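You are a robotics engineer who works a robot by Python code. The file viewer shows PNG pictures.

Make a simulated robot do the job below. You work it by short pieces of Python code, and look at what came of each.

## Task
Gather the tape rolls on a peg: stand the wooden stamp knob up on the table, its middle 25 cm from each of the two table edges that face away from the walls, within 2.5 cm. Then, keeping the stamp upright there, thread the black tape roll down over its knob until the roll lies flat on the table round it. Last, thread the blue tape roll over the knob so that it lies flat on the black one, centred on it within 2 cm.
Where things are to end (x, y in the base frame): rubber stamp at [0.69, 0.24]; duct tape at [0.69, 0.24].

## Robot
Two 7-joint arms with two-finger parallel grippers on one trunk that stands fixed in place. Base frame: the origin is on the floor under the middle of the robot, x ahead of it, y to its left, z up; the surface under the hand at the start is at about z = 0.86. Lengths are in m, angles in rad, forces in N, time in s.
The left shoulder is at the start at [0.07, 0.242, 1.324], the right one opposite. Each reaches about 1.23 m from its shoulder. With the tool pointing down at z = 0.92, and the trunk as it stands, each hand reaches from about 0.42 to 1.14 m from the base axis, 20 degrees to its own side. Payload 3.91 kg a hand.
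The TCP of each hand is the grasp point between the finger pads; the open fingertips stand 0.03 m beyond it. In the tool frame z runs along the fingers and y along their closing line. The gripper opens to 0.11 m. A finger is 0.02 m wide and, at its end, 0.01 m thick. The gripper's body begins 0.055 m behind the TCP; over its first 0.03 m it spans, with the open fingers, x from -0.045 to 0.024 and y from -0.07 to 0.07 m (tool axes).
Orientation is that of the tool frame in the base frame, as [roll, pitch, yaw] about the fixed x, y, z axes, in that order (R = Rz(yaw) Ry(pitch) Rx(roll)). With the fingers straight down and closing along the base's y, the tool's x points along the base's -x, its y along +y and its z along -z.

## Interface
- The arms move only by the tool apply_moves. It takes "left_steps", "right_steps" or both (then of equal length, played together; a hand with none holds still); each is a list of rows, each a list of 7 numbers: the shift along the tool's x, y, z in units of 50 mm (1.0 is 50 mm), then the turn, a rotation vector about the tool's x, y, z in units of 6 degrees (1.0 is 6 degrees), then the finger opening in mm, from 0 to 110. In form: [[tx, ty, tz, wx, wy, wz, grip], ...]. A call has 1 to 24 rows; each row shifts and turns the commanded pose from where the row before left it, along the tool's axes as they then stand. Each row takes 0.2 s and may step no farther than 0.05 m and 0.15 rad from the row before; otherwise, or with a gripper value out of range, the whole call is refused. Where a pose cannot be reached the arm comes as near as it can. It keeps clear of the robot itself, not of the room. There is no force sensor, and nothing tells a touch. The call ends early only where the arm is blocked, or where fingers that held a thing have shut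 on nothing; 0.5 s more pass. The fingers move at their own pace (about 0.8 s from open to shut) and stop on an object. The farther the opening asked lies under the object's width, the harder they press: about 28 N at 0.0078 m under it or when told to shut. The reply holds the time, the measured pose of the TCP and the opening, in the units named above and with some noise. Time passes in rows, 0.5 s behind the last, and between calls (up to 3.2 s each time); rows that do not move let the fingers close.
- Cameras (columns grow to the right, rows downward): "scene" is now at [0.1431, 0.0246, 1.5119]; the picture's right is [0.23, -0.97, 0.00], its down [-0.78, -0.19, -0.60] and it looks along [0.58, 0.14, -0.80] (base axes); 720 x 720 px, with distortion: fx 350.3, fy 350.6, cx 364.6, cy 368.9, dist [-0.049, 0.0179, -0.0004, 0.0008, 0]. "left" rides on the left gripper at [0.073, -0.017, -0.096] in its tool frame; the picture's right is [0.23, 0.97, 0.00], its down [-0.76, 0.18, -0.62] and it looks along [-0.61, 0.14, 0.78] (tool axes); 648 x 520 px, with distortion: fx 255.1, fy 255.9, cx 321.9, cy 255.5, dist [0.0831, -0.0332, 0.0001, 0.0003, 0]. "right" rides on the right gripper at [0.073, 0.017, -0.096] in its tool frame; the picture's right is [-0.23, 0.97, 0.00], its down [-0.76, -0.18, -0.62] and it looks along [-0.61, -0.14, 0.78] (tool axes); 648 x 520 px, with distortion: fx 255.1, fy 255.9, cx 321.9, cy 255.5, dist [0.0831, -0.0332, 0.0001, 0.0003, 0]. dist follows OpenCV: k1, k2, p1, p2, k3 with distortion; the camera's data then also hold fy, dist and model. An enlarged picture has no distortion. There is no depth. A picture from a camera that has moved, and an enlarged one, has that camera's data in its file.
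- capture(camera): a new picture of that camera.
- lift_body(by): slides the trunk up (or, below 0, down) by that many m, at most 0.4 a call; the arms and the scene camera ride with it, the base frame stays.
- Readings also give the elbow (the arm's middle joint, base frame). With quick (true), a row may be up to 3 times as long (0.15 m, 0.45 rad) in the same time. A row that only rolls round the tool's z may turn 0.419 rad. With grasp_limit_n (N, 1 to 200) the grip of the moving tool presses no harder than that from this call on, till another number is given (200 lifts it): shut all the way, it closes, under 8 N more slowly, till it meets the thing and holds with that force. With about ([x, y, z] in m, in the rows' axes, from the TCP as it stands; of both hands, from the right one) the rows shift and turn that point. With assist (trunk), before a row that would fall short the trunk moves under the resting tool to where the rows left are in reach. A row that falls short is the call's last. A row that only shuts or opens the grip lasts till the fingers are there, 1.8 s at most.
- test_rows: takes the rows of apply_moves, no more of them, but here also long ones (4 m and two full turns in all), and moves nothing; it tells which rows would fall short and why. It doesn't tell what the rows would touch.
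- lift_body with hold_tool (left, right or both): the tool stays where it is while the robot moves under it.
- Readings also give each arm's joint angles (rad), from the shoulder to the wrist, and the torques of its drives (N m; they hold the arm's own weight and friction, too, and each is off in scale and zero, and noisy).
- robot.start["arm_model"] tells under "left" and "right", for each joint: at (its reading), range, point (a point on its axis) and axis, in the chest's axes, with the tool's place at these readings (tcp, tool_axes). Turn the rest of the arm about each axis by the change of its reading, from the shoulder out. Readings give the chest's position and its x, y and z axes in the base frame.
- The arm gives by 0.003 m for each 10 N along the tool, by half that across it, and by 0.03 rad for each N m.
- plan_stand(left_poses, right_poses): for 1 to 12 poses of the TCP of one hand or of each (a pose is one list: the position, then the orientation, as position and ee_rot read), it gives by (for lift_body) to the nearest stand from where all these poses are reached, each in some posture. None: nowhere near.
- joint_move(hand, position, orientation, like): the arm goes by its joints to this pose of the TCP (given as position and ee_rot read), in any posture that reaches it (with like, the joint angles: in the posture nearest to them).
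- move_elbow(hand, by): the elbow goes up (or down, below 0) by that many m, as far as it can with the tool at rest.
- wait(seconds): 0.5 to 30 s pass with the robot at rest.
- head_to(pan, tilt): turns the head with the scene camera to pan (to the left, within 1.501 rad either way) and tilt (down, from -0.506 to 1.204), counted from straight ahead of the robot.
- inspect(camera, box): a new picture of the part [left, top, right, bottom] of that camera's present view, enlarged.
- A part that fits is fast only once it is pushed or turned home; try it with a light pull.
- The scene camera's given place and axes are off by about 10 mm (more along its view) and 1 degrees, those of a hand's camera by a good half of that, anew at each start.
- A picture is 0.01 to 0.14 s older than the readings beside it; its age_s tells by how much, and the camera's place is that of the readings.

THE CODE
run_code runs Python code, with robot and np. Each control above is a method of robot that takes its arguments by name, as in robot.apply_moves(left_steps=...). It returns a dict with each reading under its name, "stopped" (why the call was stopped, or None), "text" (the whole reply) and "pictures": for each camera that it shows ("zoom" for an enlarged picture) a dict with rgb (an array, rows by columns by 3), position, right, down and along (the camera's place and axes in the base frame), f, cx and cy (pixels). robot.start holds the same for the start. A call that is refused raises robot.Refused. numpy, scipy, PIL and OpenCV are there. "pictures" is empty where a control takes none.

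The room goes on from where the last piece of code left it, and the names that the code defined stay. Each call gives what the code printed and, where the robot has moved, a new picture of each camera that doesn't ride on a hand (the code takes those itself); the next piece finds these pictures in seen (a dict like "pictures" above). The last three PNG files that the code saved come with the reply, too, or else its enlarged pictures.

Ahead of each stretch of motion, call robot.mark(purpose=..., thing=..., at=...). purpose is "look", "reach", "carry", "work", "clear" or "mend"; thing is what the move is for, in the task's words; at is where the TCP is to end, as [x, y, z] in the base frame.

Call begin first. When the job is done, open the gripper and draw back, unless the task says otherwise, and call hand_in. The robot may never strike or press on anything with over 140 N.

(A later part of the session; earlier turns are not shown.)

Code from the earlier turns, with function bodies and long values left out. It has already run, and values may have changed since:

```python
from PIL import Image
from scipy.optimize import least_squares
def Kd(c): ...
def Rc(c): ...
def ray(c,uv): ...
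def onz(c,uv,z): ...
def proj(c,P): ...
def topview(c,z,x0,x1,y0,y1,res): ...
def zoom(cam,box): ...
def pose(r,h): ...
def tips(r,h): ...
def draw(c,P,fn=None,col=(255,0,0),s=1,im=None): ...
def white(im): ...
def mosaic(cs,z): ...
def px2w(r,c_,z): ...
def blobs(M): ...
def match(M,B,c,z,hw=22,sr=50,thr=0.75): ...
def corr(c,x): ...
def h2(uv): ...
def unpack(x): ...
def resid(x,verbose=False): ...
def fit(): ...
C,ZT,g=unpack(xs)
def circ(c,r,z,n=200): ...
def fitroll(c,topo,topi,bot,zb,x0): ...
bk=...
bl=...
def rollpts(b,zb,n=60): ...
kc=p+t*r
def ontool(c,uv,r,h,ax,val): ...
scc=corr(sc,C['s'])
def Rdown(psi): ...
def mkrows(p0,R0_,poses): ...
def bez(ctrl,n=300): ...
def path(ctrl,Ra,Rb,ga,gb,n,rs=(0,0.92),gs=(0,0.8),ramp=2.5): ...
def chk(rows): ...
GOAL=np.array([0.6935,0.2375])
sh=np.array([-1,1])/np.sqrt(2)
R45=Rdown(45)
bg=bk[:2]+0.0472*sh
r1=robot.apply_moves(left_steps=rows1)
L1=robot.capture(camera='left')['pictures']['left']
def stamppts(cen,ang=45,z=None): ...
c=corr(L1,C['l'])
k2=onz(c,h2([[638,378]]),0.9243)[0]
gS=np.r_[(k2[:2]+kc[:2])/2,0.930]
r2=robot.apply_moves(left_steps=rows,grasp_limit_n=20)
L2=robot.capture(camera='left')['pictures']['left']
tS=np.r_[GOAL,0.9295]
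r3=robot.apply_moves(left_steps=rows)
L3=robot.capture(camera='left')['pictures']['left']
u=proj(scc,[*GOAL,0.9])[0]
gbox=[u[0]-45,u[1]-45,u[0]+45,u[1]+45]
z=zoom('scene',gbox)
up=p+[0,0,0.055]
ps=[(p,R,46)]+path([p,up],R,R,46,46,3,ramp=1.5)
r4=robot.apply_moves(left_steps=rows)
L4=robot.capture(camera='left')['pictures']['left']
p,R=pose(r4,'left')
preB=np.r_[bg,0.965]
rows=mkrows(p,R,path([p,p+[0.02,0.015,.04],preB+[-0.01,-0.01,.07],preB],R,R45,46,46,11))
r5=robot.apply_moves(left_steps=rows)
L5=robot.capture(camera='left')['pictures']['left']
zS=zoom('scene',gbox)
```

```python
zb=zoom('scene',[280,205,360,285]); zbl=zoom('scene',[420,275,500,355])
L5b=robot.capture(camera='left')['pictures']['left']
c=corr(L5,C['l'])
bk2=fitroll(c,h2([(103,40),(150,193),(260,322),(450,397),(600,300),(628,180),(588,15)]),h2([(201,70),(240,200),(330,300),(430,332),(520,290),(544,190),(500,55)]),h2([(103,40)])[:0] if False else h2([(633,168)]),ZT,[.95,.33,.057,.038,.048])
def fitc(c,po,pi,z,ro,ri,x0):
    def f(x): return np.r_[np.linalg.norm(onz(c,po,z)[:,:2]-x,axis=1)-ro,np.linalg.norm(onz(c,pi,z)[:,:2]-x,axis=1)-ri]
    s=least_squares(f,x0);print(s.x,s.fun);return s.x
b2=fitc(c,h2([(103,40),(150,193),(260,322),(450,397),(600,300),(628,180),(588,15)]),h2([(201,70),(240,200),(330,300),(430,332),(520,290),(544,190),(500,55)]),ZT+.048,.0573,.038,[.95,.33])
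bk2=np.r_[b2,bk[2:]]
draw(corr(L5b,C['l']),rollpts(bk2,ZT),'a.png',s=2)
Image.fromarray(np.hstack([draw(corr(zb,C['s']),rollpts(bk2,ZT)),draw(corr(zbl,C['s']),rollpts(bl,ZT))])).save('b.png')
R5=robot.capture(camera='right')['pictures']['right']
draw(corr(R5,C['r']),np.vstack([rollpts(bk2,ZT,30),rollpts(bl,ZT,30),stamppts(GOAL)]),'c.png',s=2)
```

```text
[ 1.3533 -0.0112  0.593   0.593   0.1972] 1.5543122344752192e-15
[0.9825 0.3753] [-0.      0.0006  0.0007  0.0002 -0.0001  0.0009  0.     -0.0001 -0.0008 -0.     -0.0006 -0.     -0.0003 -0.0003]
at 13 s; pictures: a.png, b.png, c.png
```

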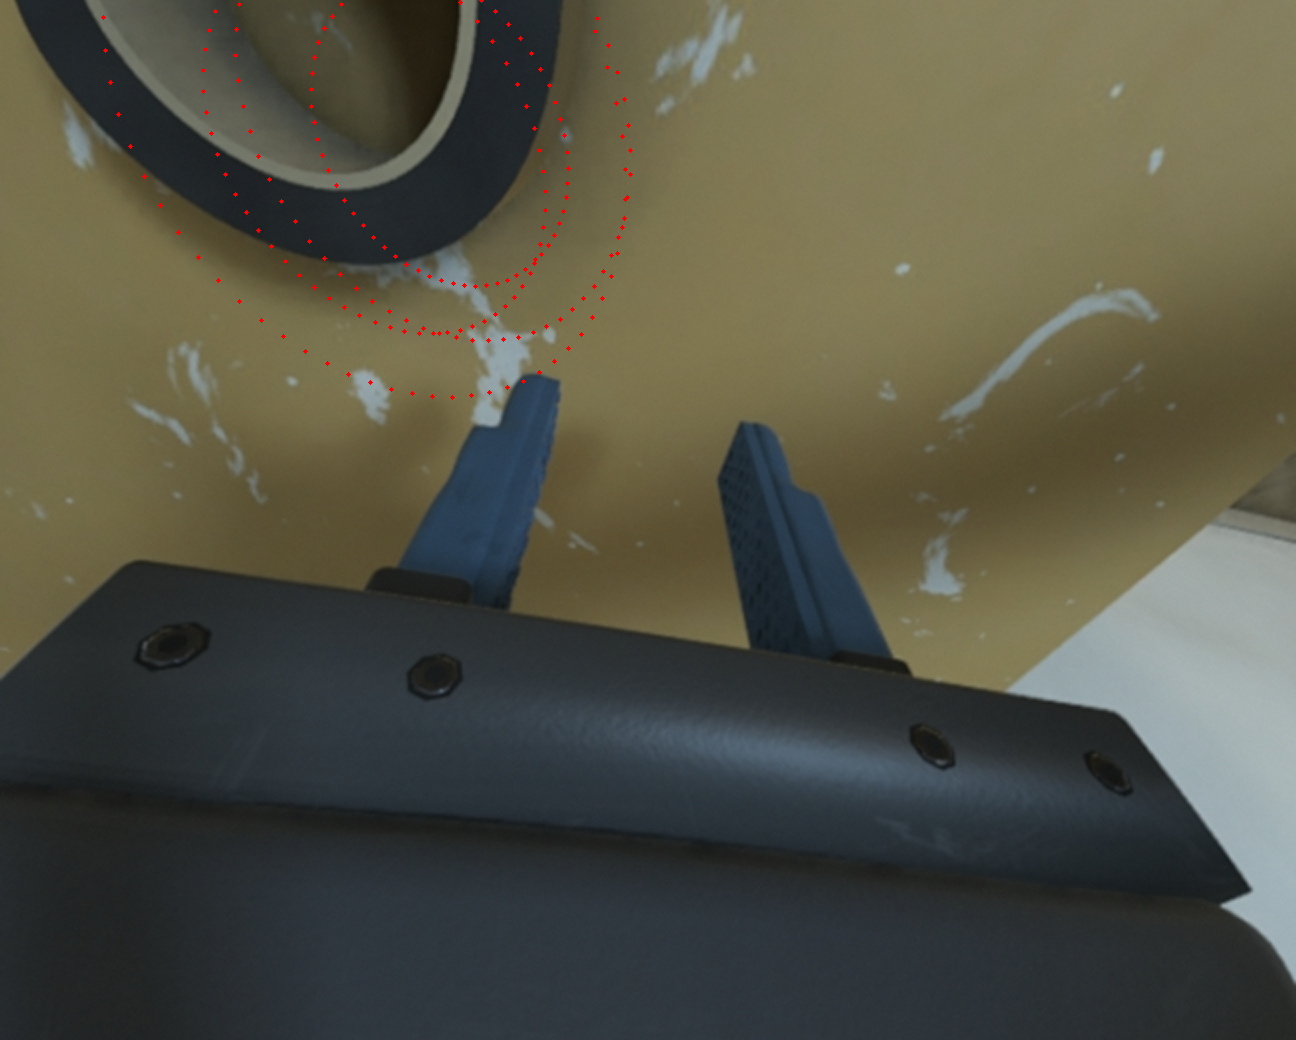

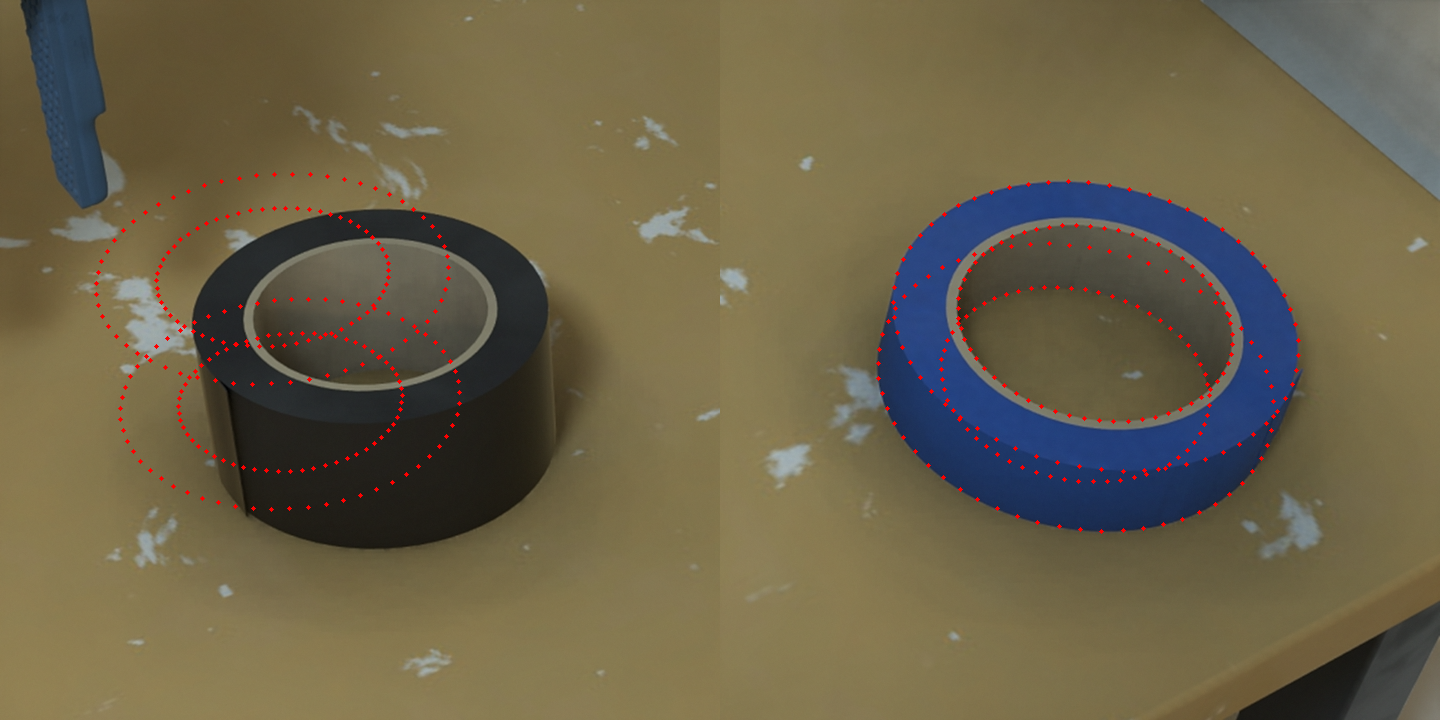

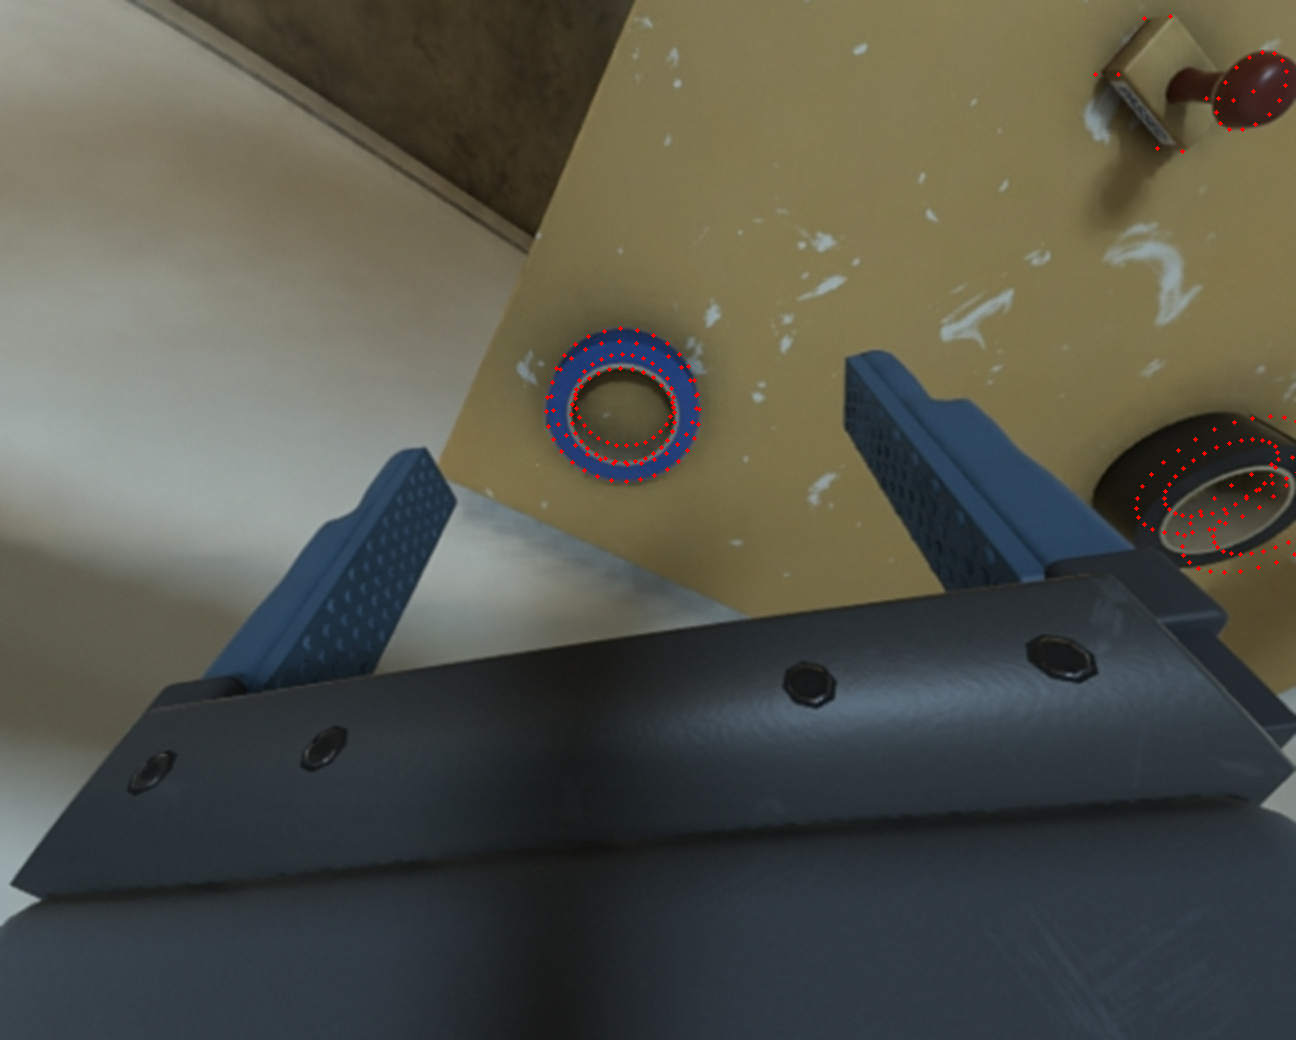

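```python
c=corr(L5b,C['l'])
b3=fitc(c,h2([(15,0),(100,125),(240,230),(370,264),(480,220),(545,110),(560,10)]),h2([(97,0),(200,110),(335,173),(420,135),(460,10)]),ZT+.048,.0573,.038,[.95,.33])
b3s=fitc(corr(zb,C['s']),[(192,322),(380,209),(548,308),(360,422)],[(253,320),(488,310),(375,244),(365,384)],ZT+.048,.0573,.038,[.95,.33])
r6=robot.wait(seconds=0.6);print(r6['time'],r6['left_position'],r6['left_ee_rot'])
L6=robot.capture(camera='left')['pictures']['left'];zb2=zoom('scene',[280,205,360,285])
bk3=np.r_[b3,bk[2:]]
draw(corr(L6,C['l']),rollpts(bk3,ZT),'a.png',s=2)
draw(corr(zb2,C['s']),rollpts(bk3,ZT),'b.png')
```

```text
[0.9731 0.3368] [ 0.0004  0.0002  0.0003  0.0003 -0.0001  0.0005  0.0004  0.0008 -0.0014  0.     -0.0001 -0.0002]
[0.9706 0.338 ] [ 0.     -0.0004 -0.0001 -0.0006 -0.0002 -0.0001 -0.0008 -0.0005]
13.8 [0.9554, 0.4541, 0.9637] [-3.14, 0.003, -2.353]
at 14 s; pictures: scene, a.png, b.png
```

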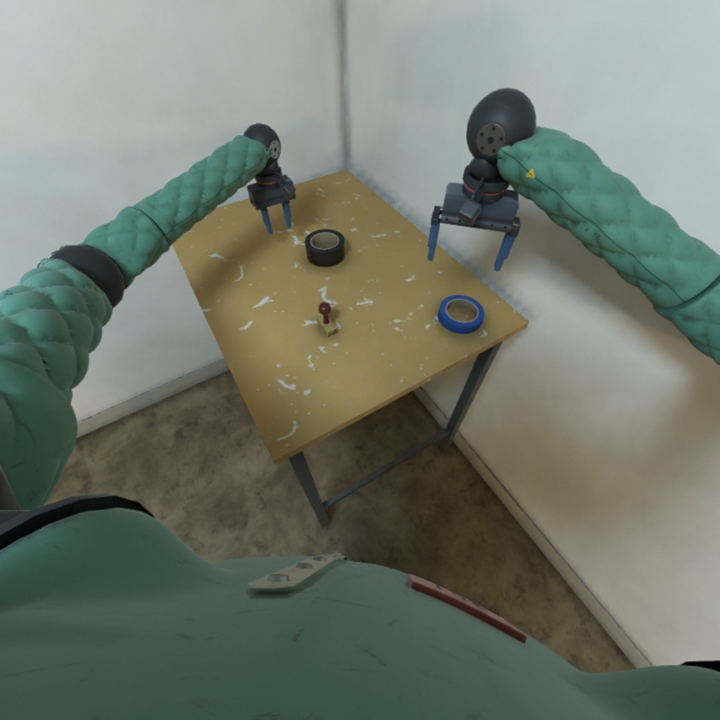

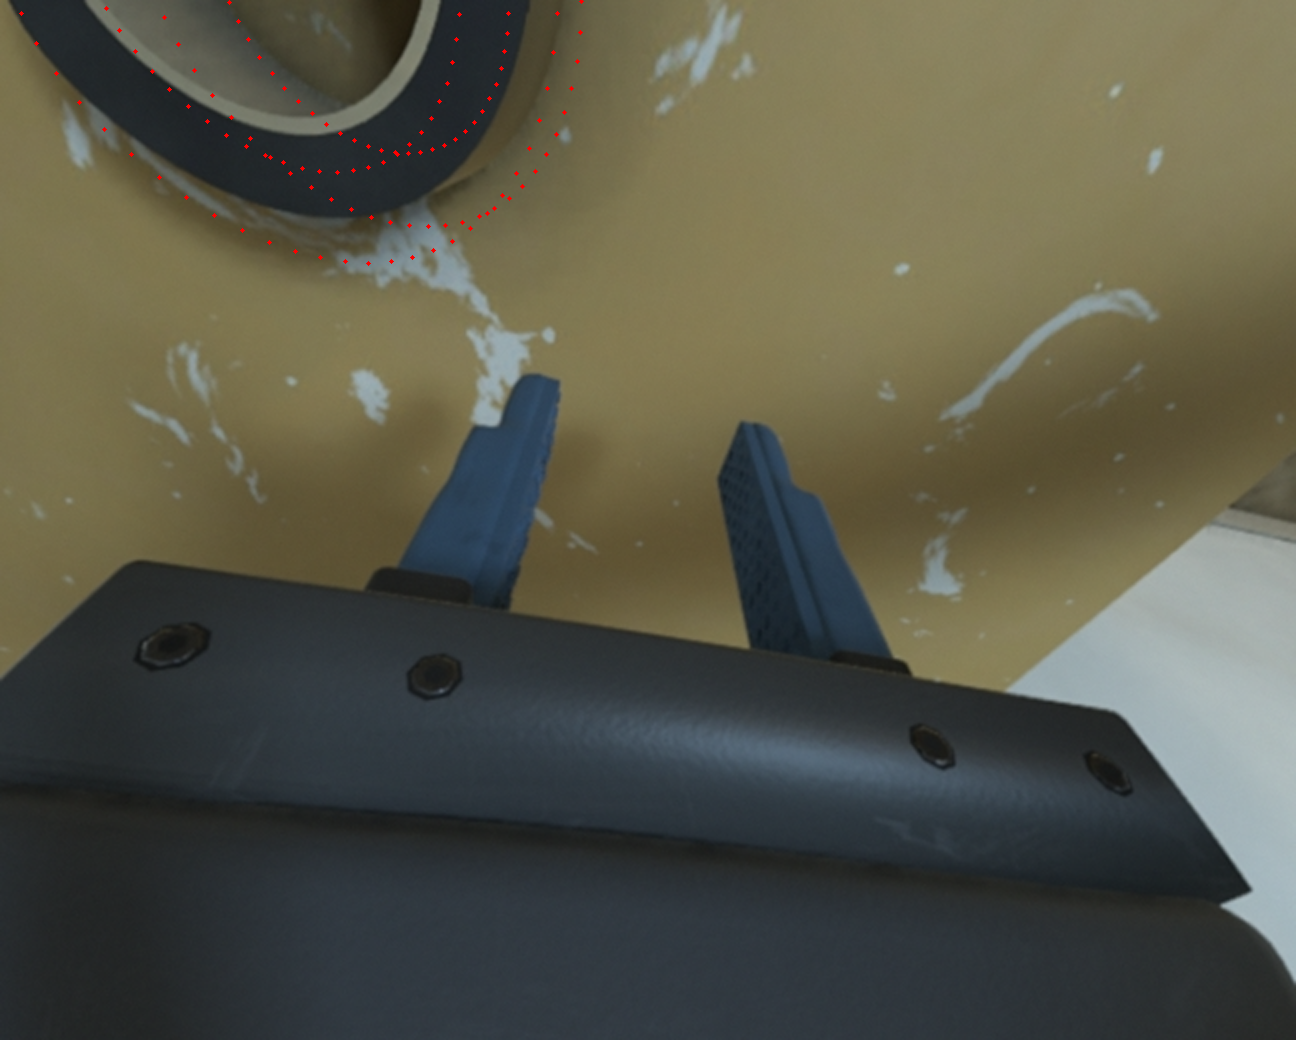

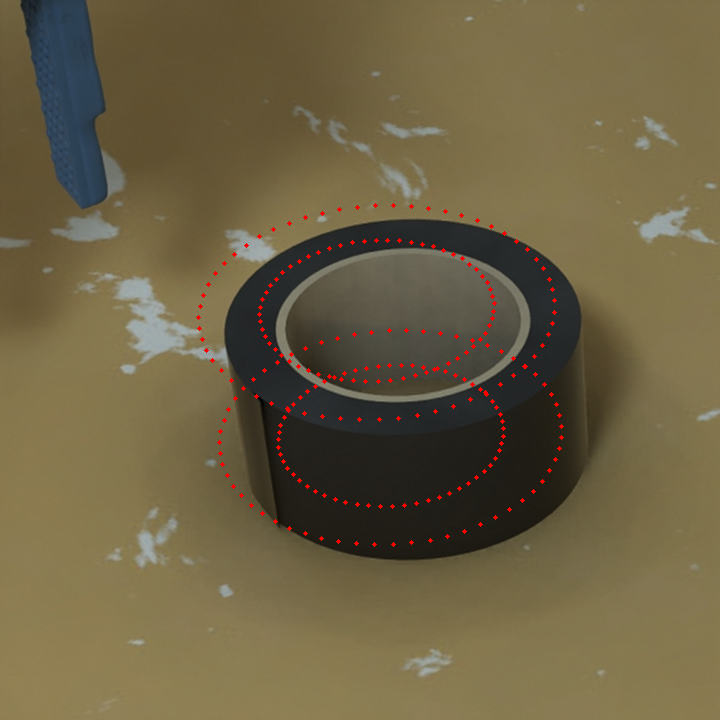

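```python
b4=fitc(corr(L6,C['l']),h2([(10,0),(100,110),(220,190),(335,217),(440,185),(500,105),(529,10)]),h2([(98,0),(200,87),(305,117),(385,80),(420,5)]),ZT+.048,.0573,.038,[.95,.33])
b4s=fitc(corr(zb2,C['s']),[(224,333),(412,219),(581,319),(392,434)],[(285,330),(521,321),(408,254),(397,395)],ZT+.048,.0573,.038,[.95,.33])
bc=(b4+b4s)/2; bg=bc+0.0472*sh
p=(np.array(r5['left_position'])+np.array(r6['left_position']))/2; R=R45
preB=np.r_[bg,0.952]
robot.mark(purpose='reach',thing='black tape roll',at=[*bg.tolist(),0.906])
rows=mkrows(p,R,path([p,preB+[0,0,.014],preB],R,R45,46,46,5,ramp=2));chk(rows)
r7=robot.apply_moves(left_steps=rows);print(preB,r7['stopped'],r7['time'],r7['left_position'],r7['left_ee_rot'])
L7=robot.capture(camera='left')['pictures']['left'];zb3=zoom('scene',[280,205,360,285])
bk4=np.r_[bc,bk[2:]]
draw(corr(L7,C['l']),rollpts(bk4,ZT),'a.png',s=2)
draw(corr(zb3,C['s']),np.vstack([rollpts(bk4,ZT),tips(r7,'left')]),'b.png')
```

```text
[0.9708 0.3264] [-0.0002 -0.      0.0003 -0.0001  0.0001  0.0001  0.0005  0.0004  0.     -0.0002 -0.0002 -0.0004]
[0.9675 0.3262] [ 0.     -0.0003 -0.0001 -0.0003 -0.0002 -0.0001 -0.0006 -0.0006]
5 rows; max step 0.0294188724308702 max turn 0.0
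[0.9358 0.3597 0.952 ] None 15.2 [0.9356, 0.3595, 0.9531] [-3.14, 0.003, -2.353]
at 15 s; pictures: scene, a.png, b.png
```

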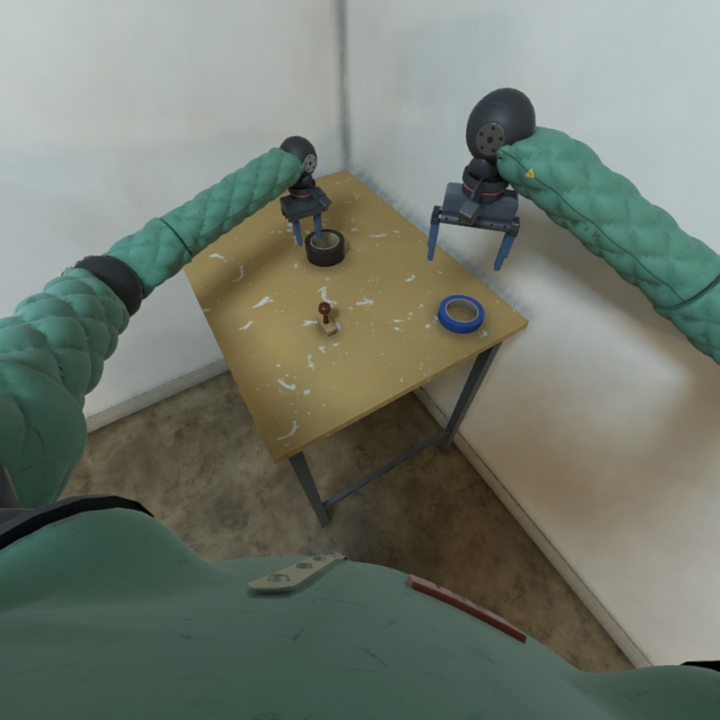

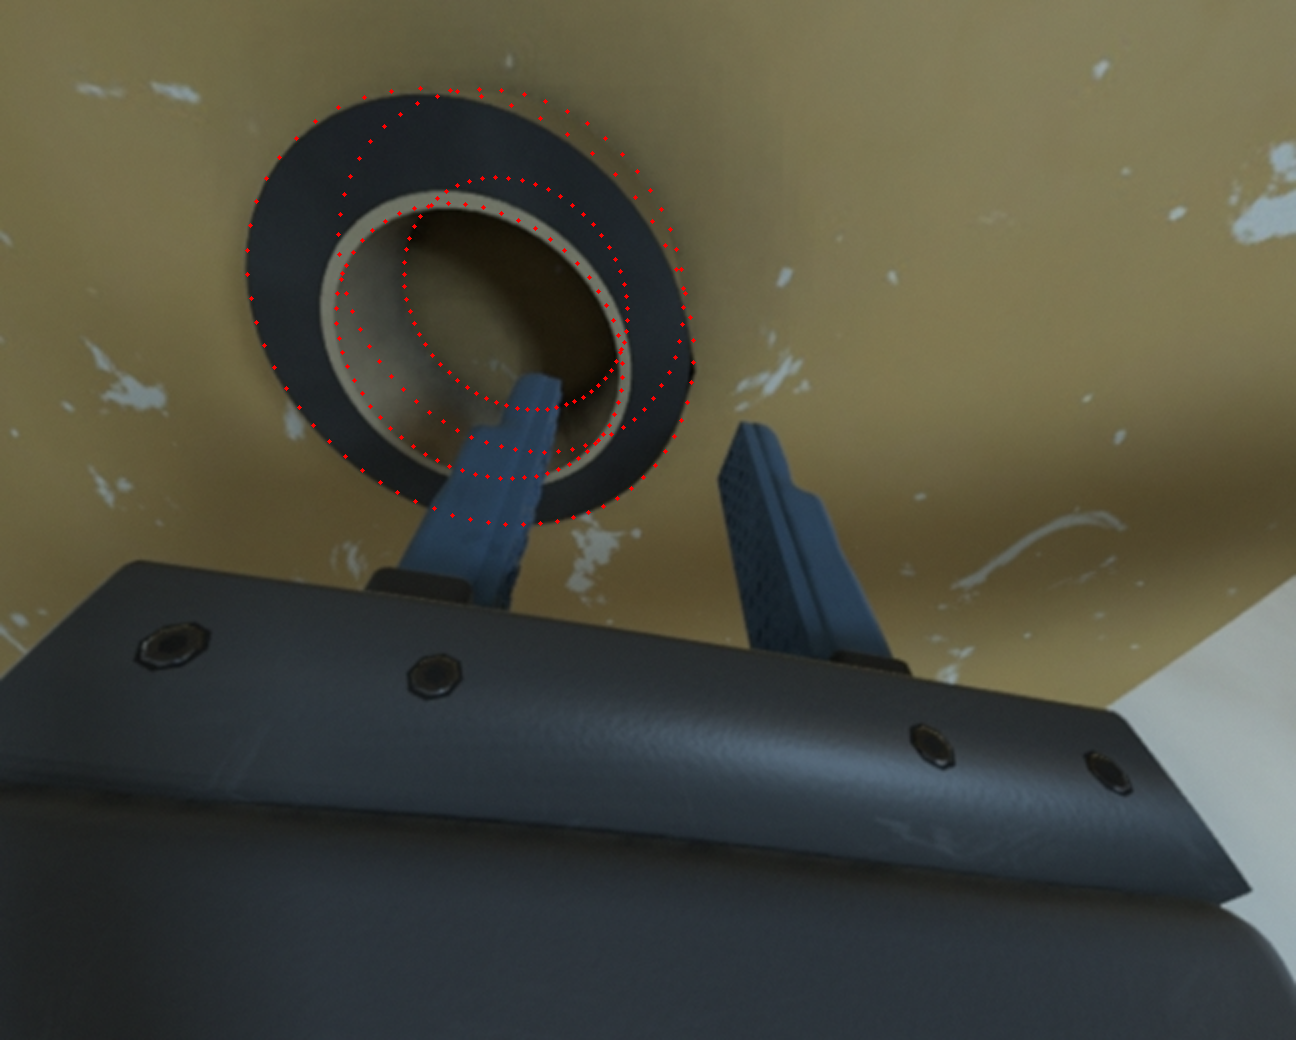

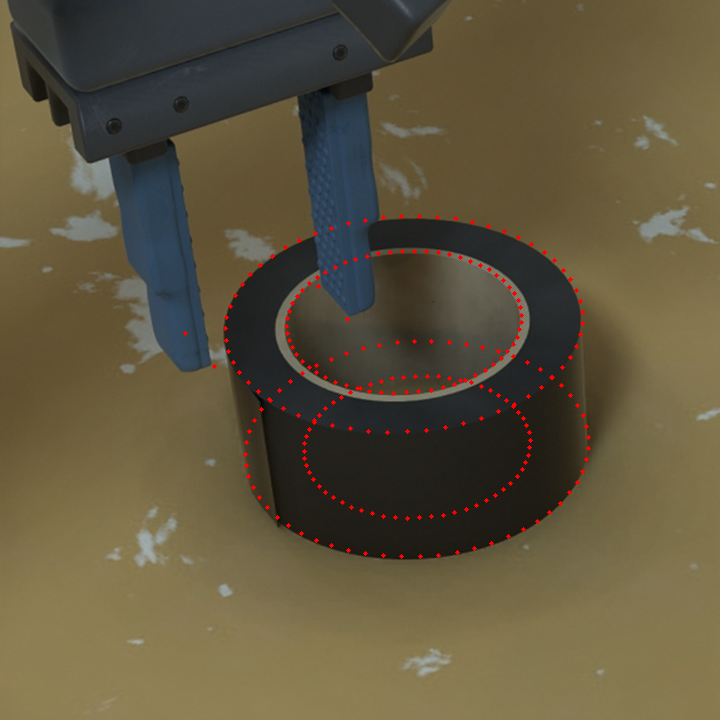

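```python
p,R=pose(r7,'left')
gB=np.r_[bg+[0.0005,0.0],0.905]
ps=path([p,gB],R,R45,46,38,3,ramp=1.5); ps.append((gB,R45,0))
rows=mkrows(p,R,ps);rows[-1][:6]=[0.]*6;chk(rows)
r8=robot.apply_moves(left_steps=rows,grasp_limit_n=200);print(gB,r8['text'])
L8=robot.capture(camera='left')['pictures']['left'];zb3=zoom('scene',[280,205,360,285])
draw(corr(L8,C['l']),rollpts(bk4,ZT),'a.png',s=2)
zS=zoom('scene',gbox)
Image.fromarray(np.hstack([draw(corr(zb3,C['s']),np.vstack([rollpts(bk4,ZT),tips(r8,'left')])),draw(corr(zS,C['s']),stamppts(GOAL))])).save('b.png')
```

```text
4 rows; max step 0.02488207132846239 max turn 0.0026205696264752555
[0.9363 0.3597 0.905 ] time: 16.8
left_position: [0.9382, 0.3604, 0.907]
left_ee_rot: [-3.14, -0.002, -2.355]
left_gripper_width: 0.018
left_joint angles: [0.995, 0.642, -0.96, 1.239, 1.063, -1.62, 1.225]
left_joint torques: [64.98, 7.19, 15.81, 9.72, -0.03, 0.36, 0.09]
left_elbow: [0.458, 0.5446, 1.0961]
right_position: [0.7022, -0.0403, 1.1304]
right_ee_rot: [-3.14, -0.001, -3.141]
right_gripper_width: 0.1098
right_joint angles: [1.155, 0.506, -1.056, 1.939, -1.831, 1.969, -1.859]
right_joint torques: [32.07, -0.1, 17.79, 1.09, -0.8, 0.19, -0.54]
right_elbow: [0.5244, -0.4766, 1.1443]
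left joints allow a turn about the tool's z of: [4.189, -2.793]
trunk travel left (down, up): [-0.769, 0.171]
chest position: [0.0148, 0.0013, 1.3219]
chest axes: [[0.9999, 0.0, -0.0108], [0.0, 1.0, -0.0014], [0.0108, 0.0014, 0.9999]]
head pan, tilt: [0.234, 0.925]
at 17 s; pictures: scene, a.png, b.png
```

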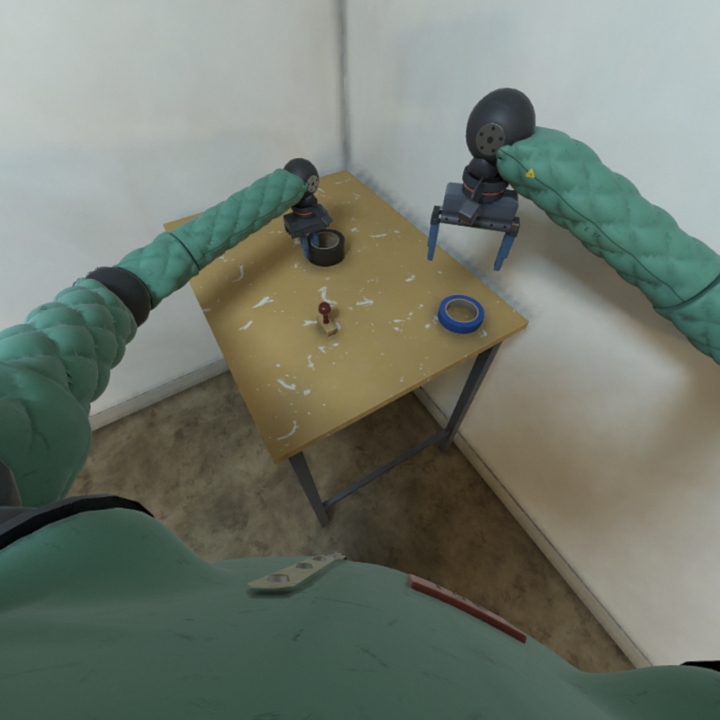

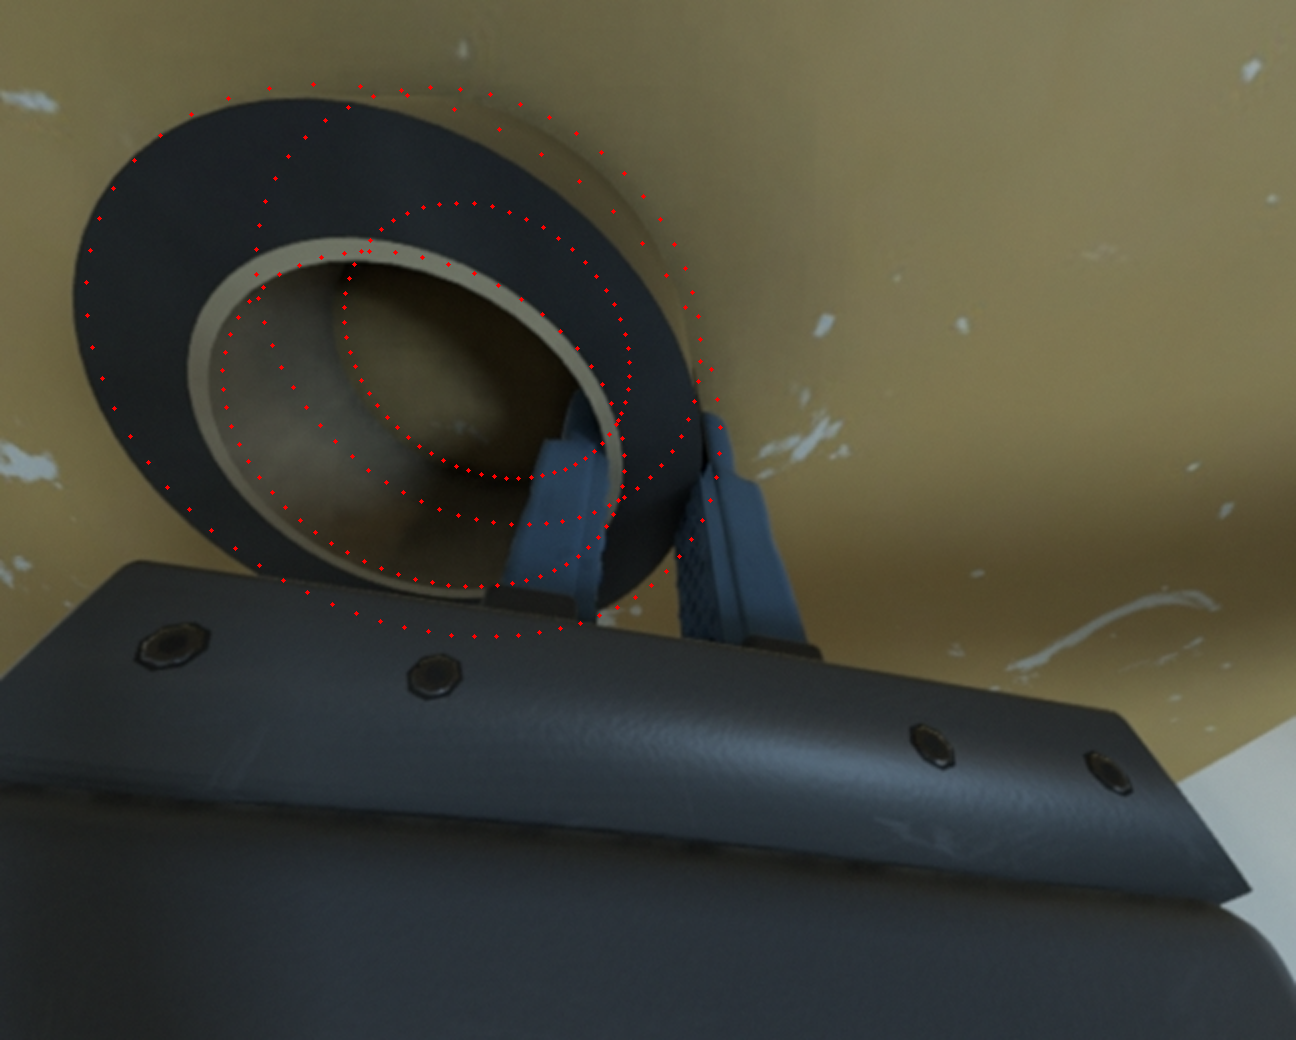

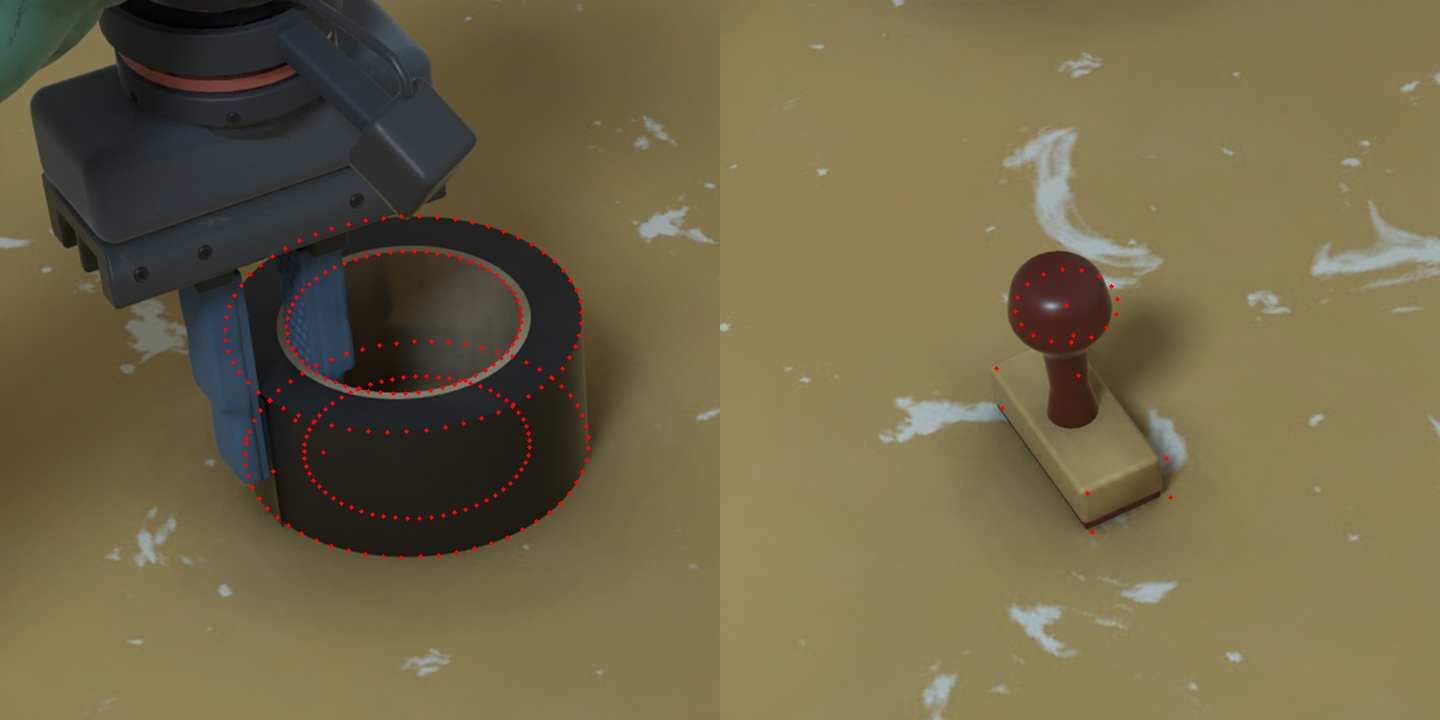

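```python
k4=onz(corr(L4,C['l']),h2([[647,385]]),0.9243)[0]; k3=onz(corr(L3,C['l']),h2([[643,491]]),0.9243)[0]; ks=onz(corr(zS,C['s']),[[340,302]],0.9243)[0]
print(k3,k4,ks)
ST=(k3+k4+ks)[:2]/3
b8=fitc(corr(L8,C['l']),h2([(73,295),(130,160),(305,98),(500,165),(640,290),(702,450),(150,487)]),h2([(209,375),(250,290),(350,261),(500,305),(595,415),(300,533),(450,590)]),ZT+.048,.0573,.038,[.95,.33])
p,R=pose(r8,'left'); off=b8-p[:2];print(ST,off,off@sh)
tB=np.r_[ST-off+0.001*sh,1.003]
robot.mark(purpose='carry',thing='black tape roll',at=[*tB[:2].tolist(),0.907])
ps=path([p,p+[0,0,.11],(p+tB)/2+[0,0,.075],tB+[0.01,0,.02],tB],R,R45,0,0,13,ramp=3)
for q,_,_ in ps: print(q, round(np.linalg.norm(q[:2]+off-ST),3), round(q[2]-0.047-0.938,3))
rows=mkrows(p,R,ps);chk(rows)
r9=robot.apply_moves(left_steps=rows);print(tB,r9['text'])
L9=robot.capture(camera='left')['pictures']['left'];R9=robot.capture(camera='right')['pictures']['right']
gbox2=[gbox[0]-5,gbox[1]-20,gbox[2]+5,gbox[3]-10]
z9=zoom('scene',gbox2)
p8,R8=pose(r8,'left');inhand=(rollpts(np.r_[b8,bk[2:]],ZT)-p8)@R8
def held(r,h,ih):
    p,R=pose(r,h);return ih@R.T+p
P=np.vstack([held(r9,'left',inhand),stamppts(ST)])
draw(corr(L9,C['l']),P,'a.png',s=2);draw(corr(z9,C['s']),P,'b.png');draw(corr(R9,C['r']),P,'c.png',s=2)
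```

```text
[0.6959 0.2378 0.9243] [0.696  0.2382 0.9243] [0.6942 0.2397 0.9243]
[0.9729 0.326 ] [-0.0002  0.      0.0002 -0.0009 -0.001  -0.0002 -0.0002 -0.0005  0.0002  0.      0.0002 -0.0004 -0.0011 -0.0008]
[0.6954 0.2386] [ 0.0347 -0.0344] -0.0488148789496942
[0.9378 0.3603 0.916 ] 0.291 -0.069
[0.9341 0.3591 0.9357] 0.287 -0.049
[0.9198 0.3546 0.9631] 0.272 -0.022
[0.8956 0.347  0.9849] 0.246 -0.0
[0.8668 0.3378 0.9996] 0.216 0.015
[0.8361 0.3281 1.0092] 0.184 0.024
[0.8046 0.318  1.0152] 0.151 0.03
[0.7727 0.3078 1.0184] 0.117 0.033
[0.7407 0.2976 1.0192] 0.084 0.034
[0.7087 0.2875 1.0175] 0.05 0.033
[0.6811 0.2791 1.0132] 0.021 0.028
[0.6648 0.2745 1.0075] 0.004 0.022
[0.66   0.2736 1.003 ] 0.001 0.018
13 rows; max step 0.03362565051305414 max turn 0.00029500574895605997
[0.66   0.2736 1.003 ] time: 19.8
left_position: [0.6596, 0.2741, 1.0024]
left_ee_rot: [3.14, -0.002, -2.355]
left_gripper_width: 0.0181
left_joint angles: [0.808, 0.916, -0.89, 2.075, 1.192, -1.799, 1.747]
left_joint torques: [46.2, 10.48, 18.94, 7.91, 0.09, 0.08, 0.23]
left_elbow: [0.3419, 0.6562, 1.0998]
right_position: [0.7024, -0.0401, 1.1303]
right_ee_rot: [-3.14, -0.001, -3.141]
right_gripper_width: 0.1098
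right_joint angles: [1.154, 0.508, -1.058, 1.936, -1.833, 1.965, -1.862]
right_joint torques: [30.66, 0.36, 16.48, 0.41, -0.71, 0.03, -0.62]
right_elbow: [0.5243, -0.476, 1.1452]
left joints allow a turn about the tool's z of: [4.712, -1.396]
trunk travel left (down, up): [-0.769, 0.171]
chest position: [0.0139, 0.0041, 1.3236]
chest axes: [[1.0, 0.0, -0.0096], [0.0, 1.0, -0.0018], [0.0096, 0.0018, 1.0]]
head pan, tilt: [0.234, 0.925]
at 20 s; pictures: scene, a.png, b.png, c.png
```

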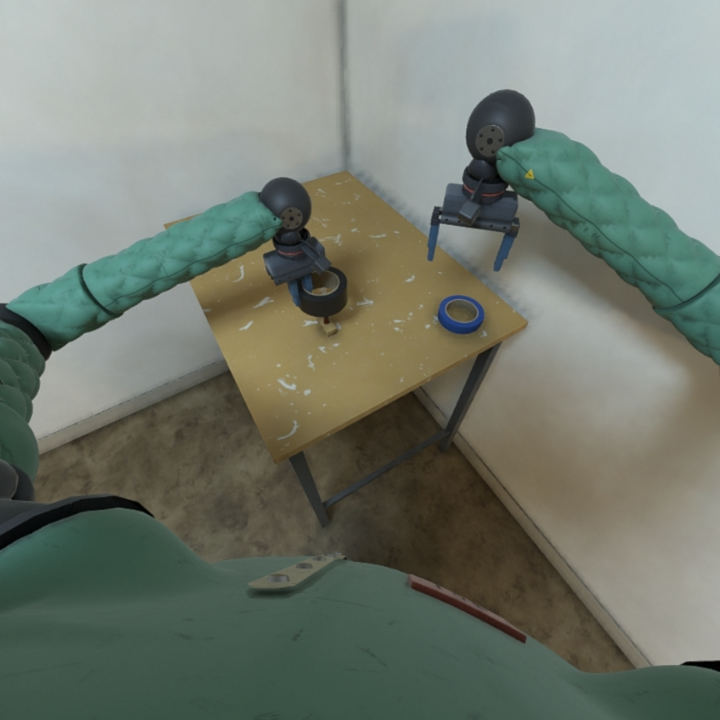

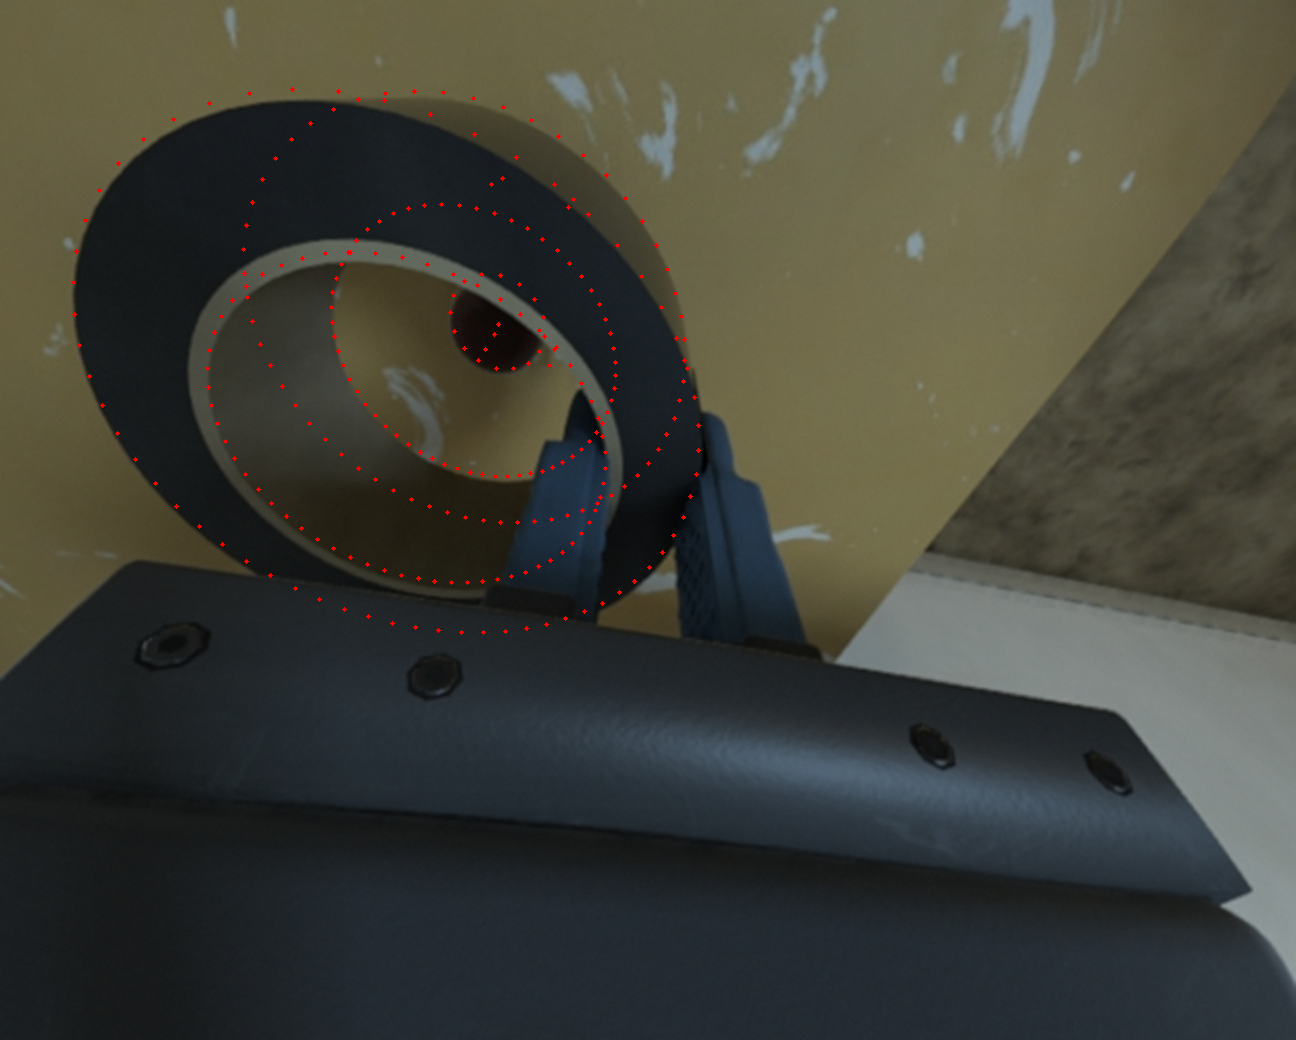

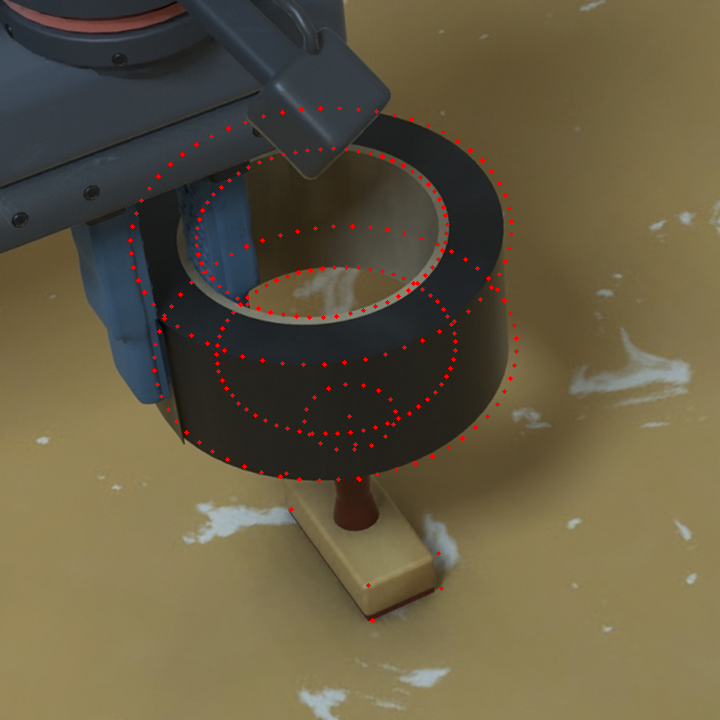

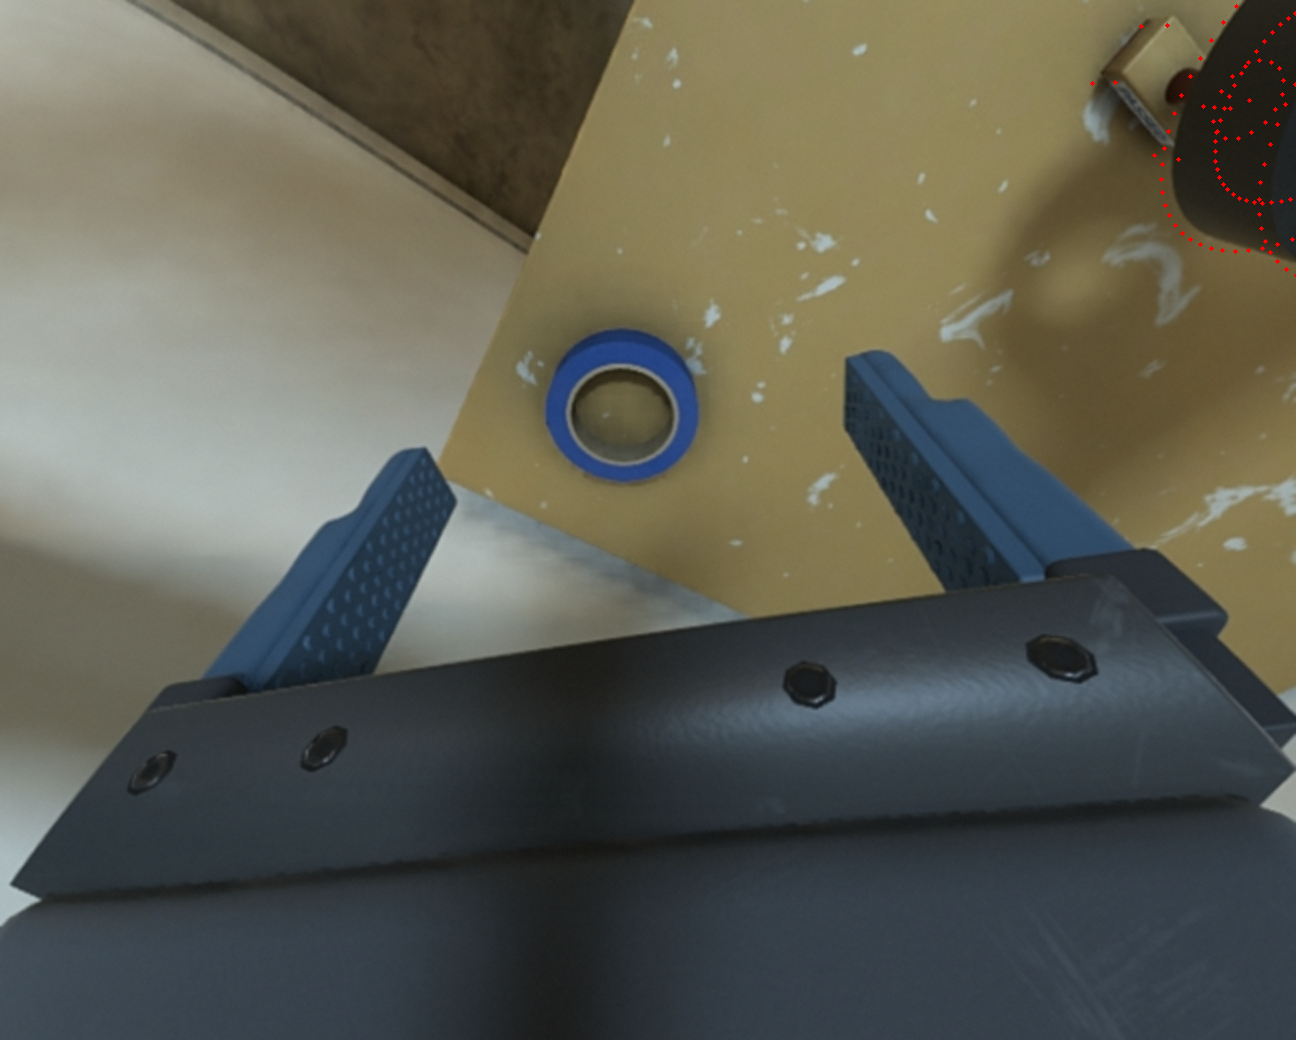

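```python
p,R=pose(r9,'left')
e=np.r_[ST-off+0.0008*sh,0.9068]
zs=[0.992,0.973,0.953,0.937,0.926,0.917,0.911,0.908,0.9068]
ps=[(np.r_[p[:2]+(e[:2]-p[:2])*min(1,(i+1)/3),z],R45,0) for i,z in enumerate(zs)]
rows=mkrows(p,R,ps);chk(rows)
r10=robot.apply_moves(left_steps=rows);print(e,r10['text'])
L10=robot.capture(camera='left')['pictures']['left'];R10=zoom('right',[500,0,648,148])
z10=zoom('scene',gbox)
P=np.vstack([held(r10,'left',inhand),stamppts(ST)])
draw(corr(L10,C['l']),P,'a.png',s=2);draw(corr(z10,C['s']),P,'b.png');Image.fromarray(R10['rgb']).save('c.png')
```

```text
9 rows; max step 0.020001846763154814 max turn 0.0028212667076668017
[0.6602 0.2735 0.9068] time: 22.1
left_position: [0.6602, 0.2743, 0.9058]
left_ee_rot: [3.141, 0.006, -2.364]
left_gripper_width: 0.0181
left_joint angles: [0.709, 0.901, -0.944, 2.012, 1.066, -1.677, 1.695]
left_joint torques: [44.54, 13.15, 18.3, 10.26, -0.1, 0.17, 0.08]
left_elbow: [0.3189, 0.647, 1.0649]
right_position: [0.7022, -0.0403, 1.1304]
right_ee_rot: [-3.14, -0.001, -3.141]
right_gripper_width: 0.1098
right_joint angles: [1.154, 0.508, -1.058, 1.936, -1.833, 1.965, -1.862]
right_joint torques: [32.37, -0.1, 16.22, -0.46, -0.95, 0.22, -0.76]
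right_elbow: [0.5243, -0.476, 1.1452]
left joints allow a turn about the tool's z of: [4.712, -1.571]
trunk travel left (down, up): [-0.769, 0.171]
chest position: [0.0137, 0.004, 1.3236]
chest axes: [[1.0, 0.0, -0.0094], [0.0, 1.0, -0.0017], [0.0094, 0.0017, 1.0]]
head pan, tilt: [0.234, 0.925]
at 22 s; pictures: scene, a.png, b.png, c.png
```

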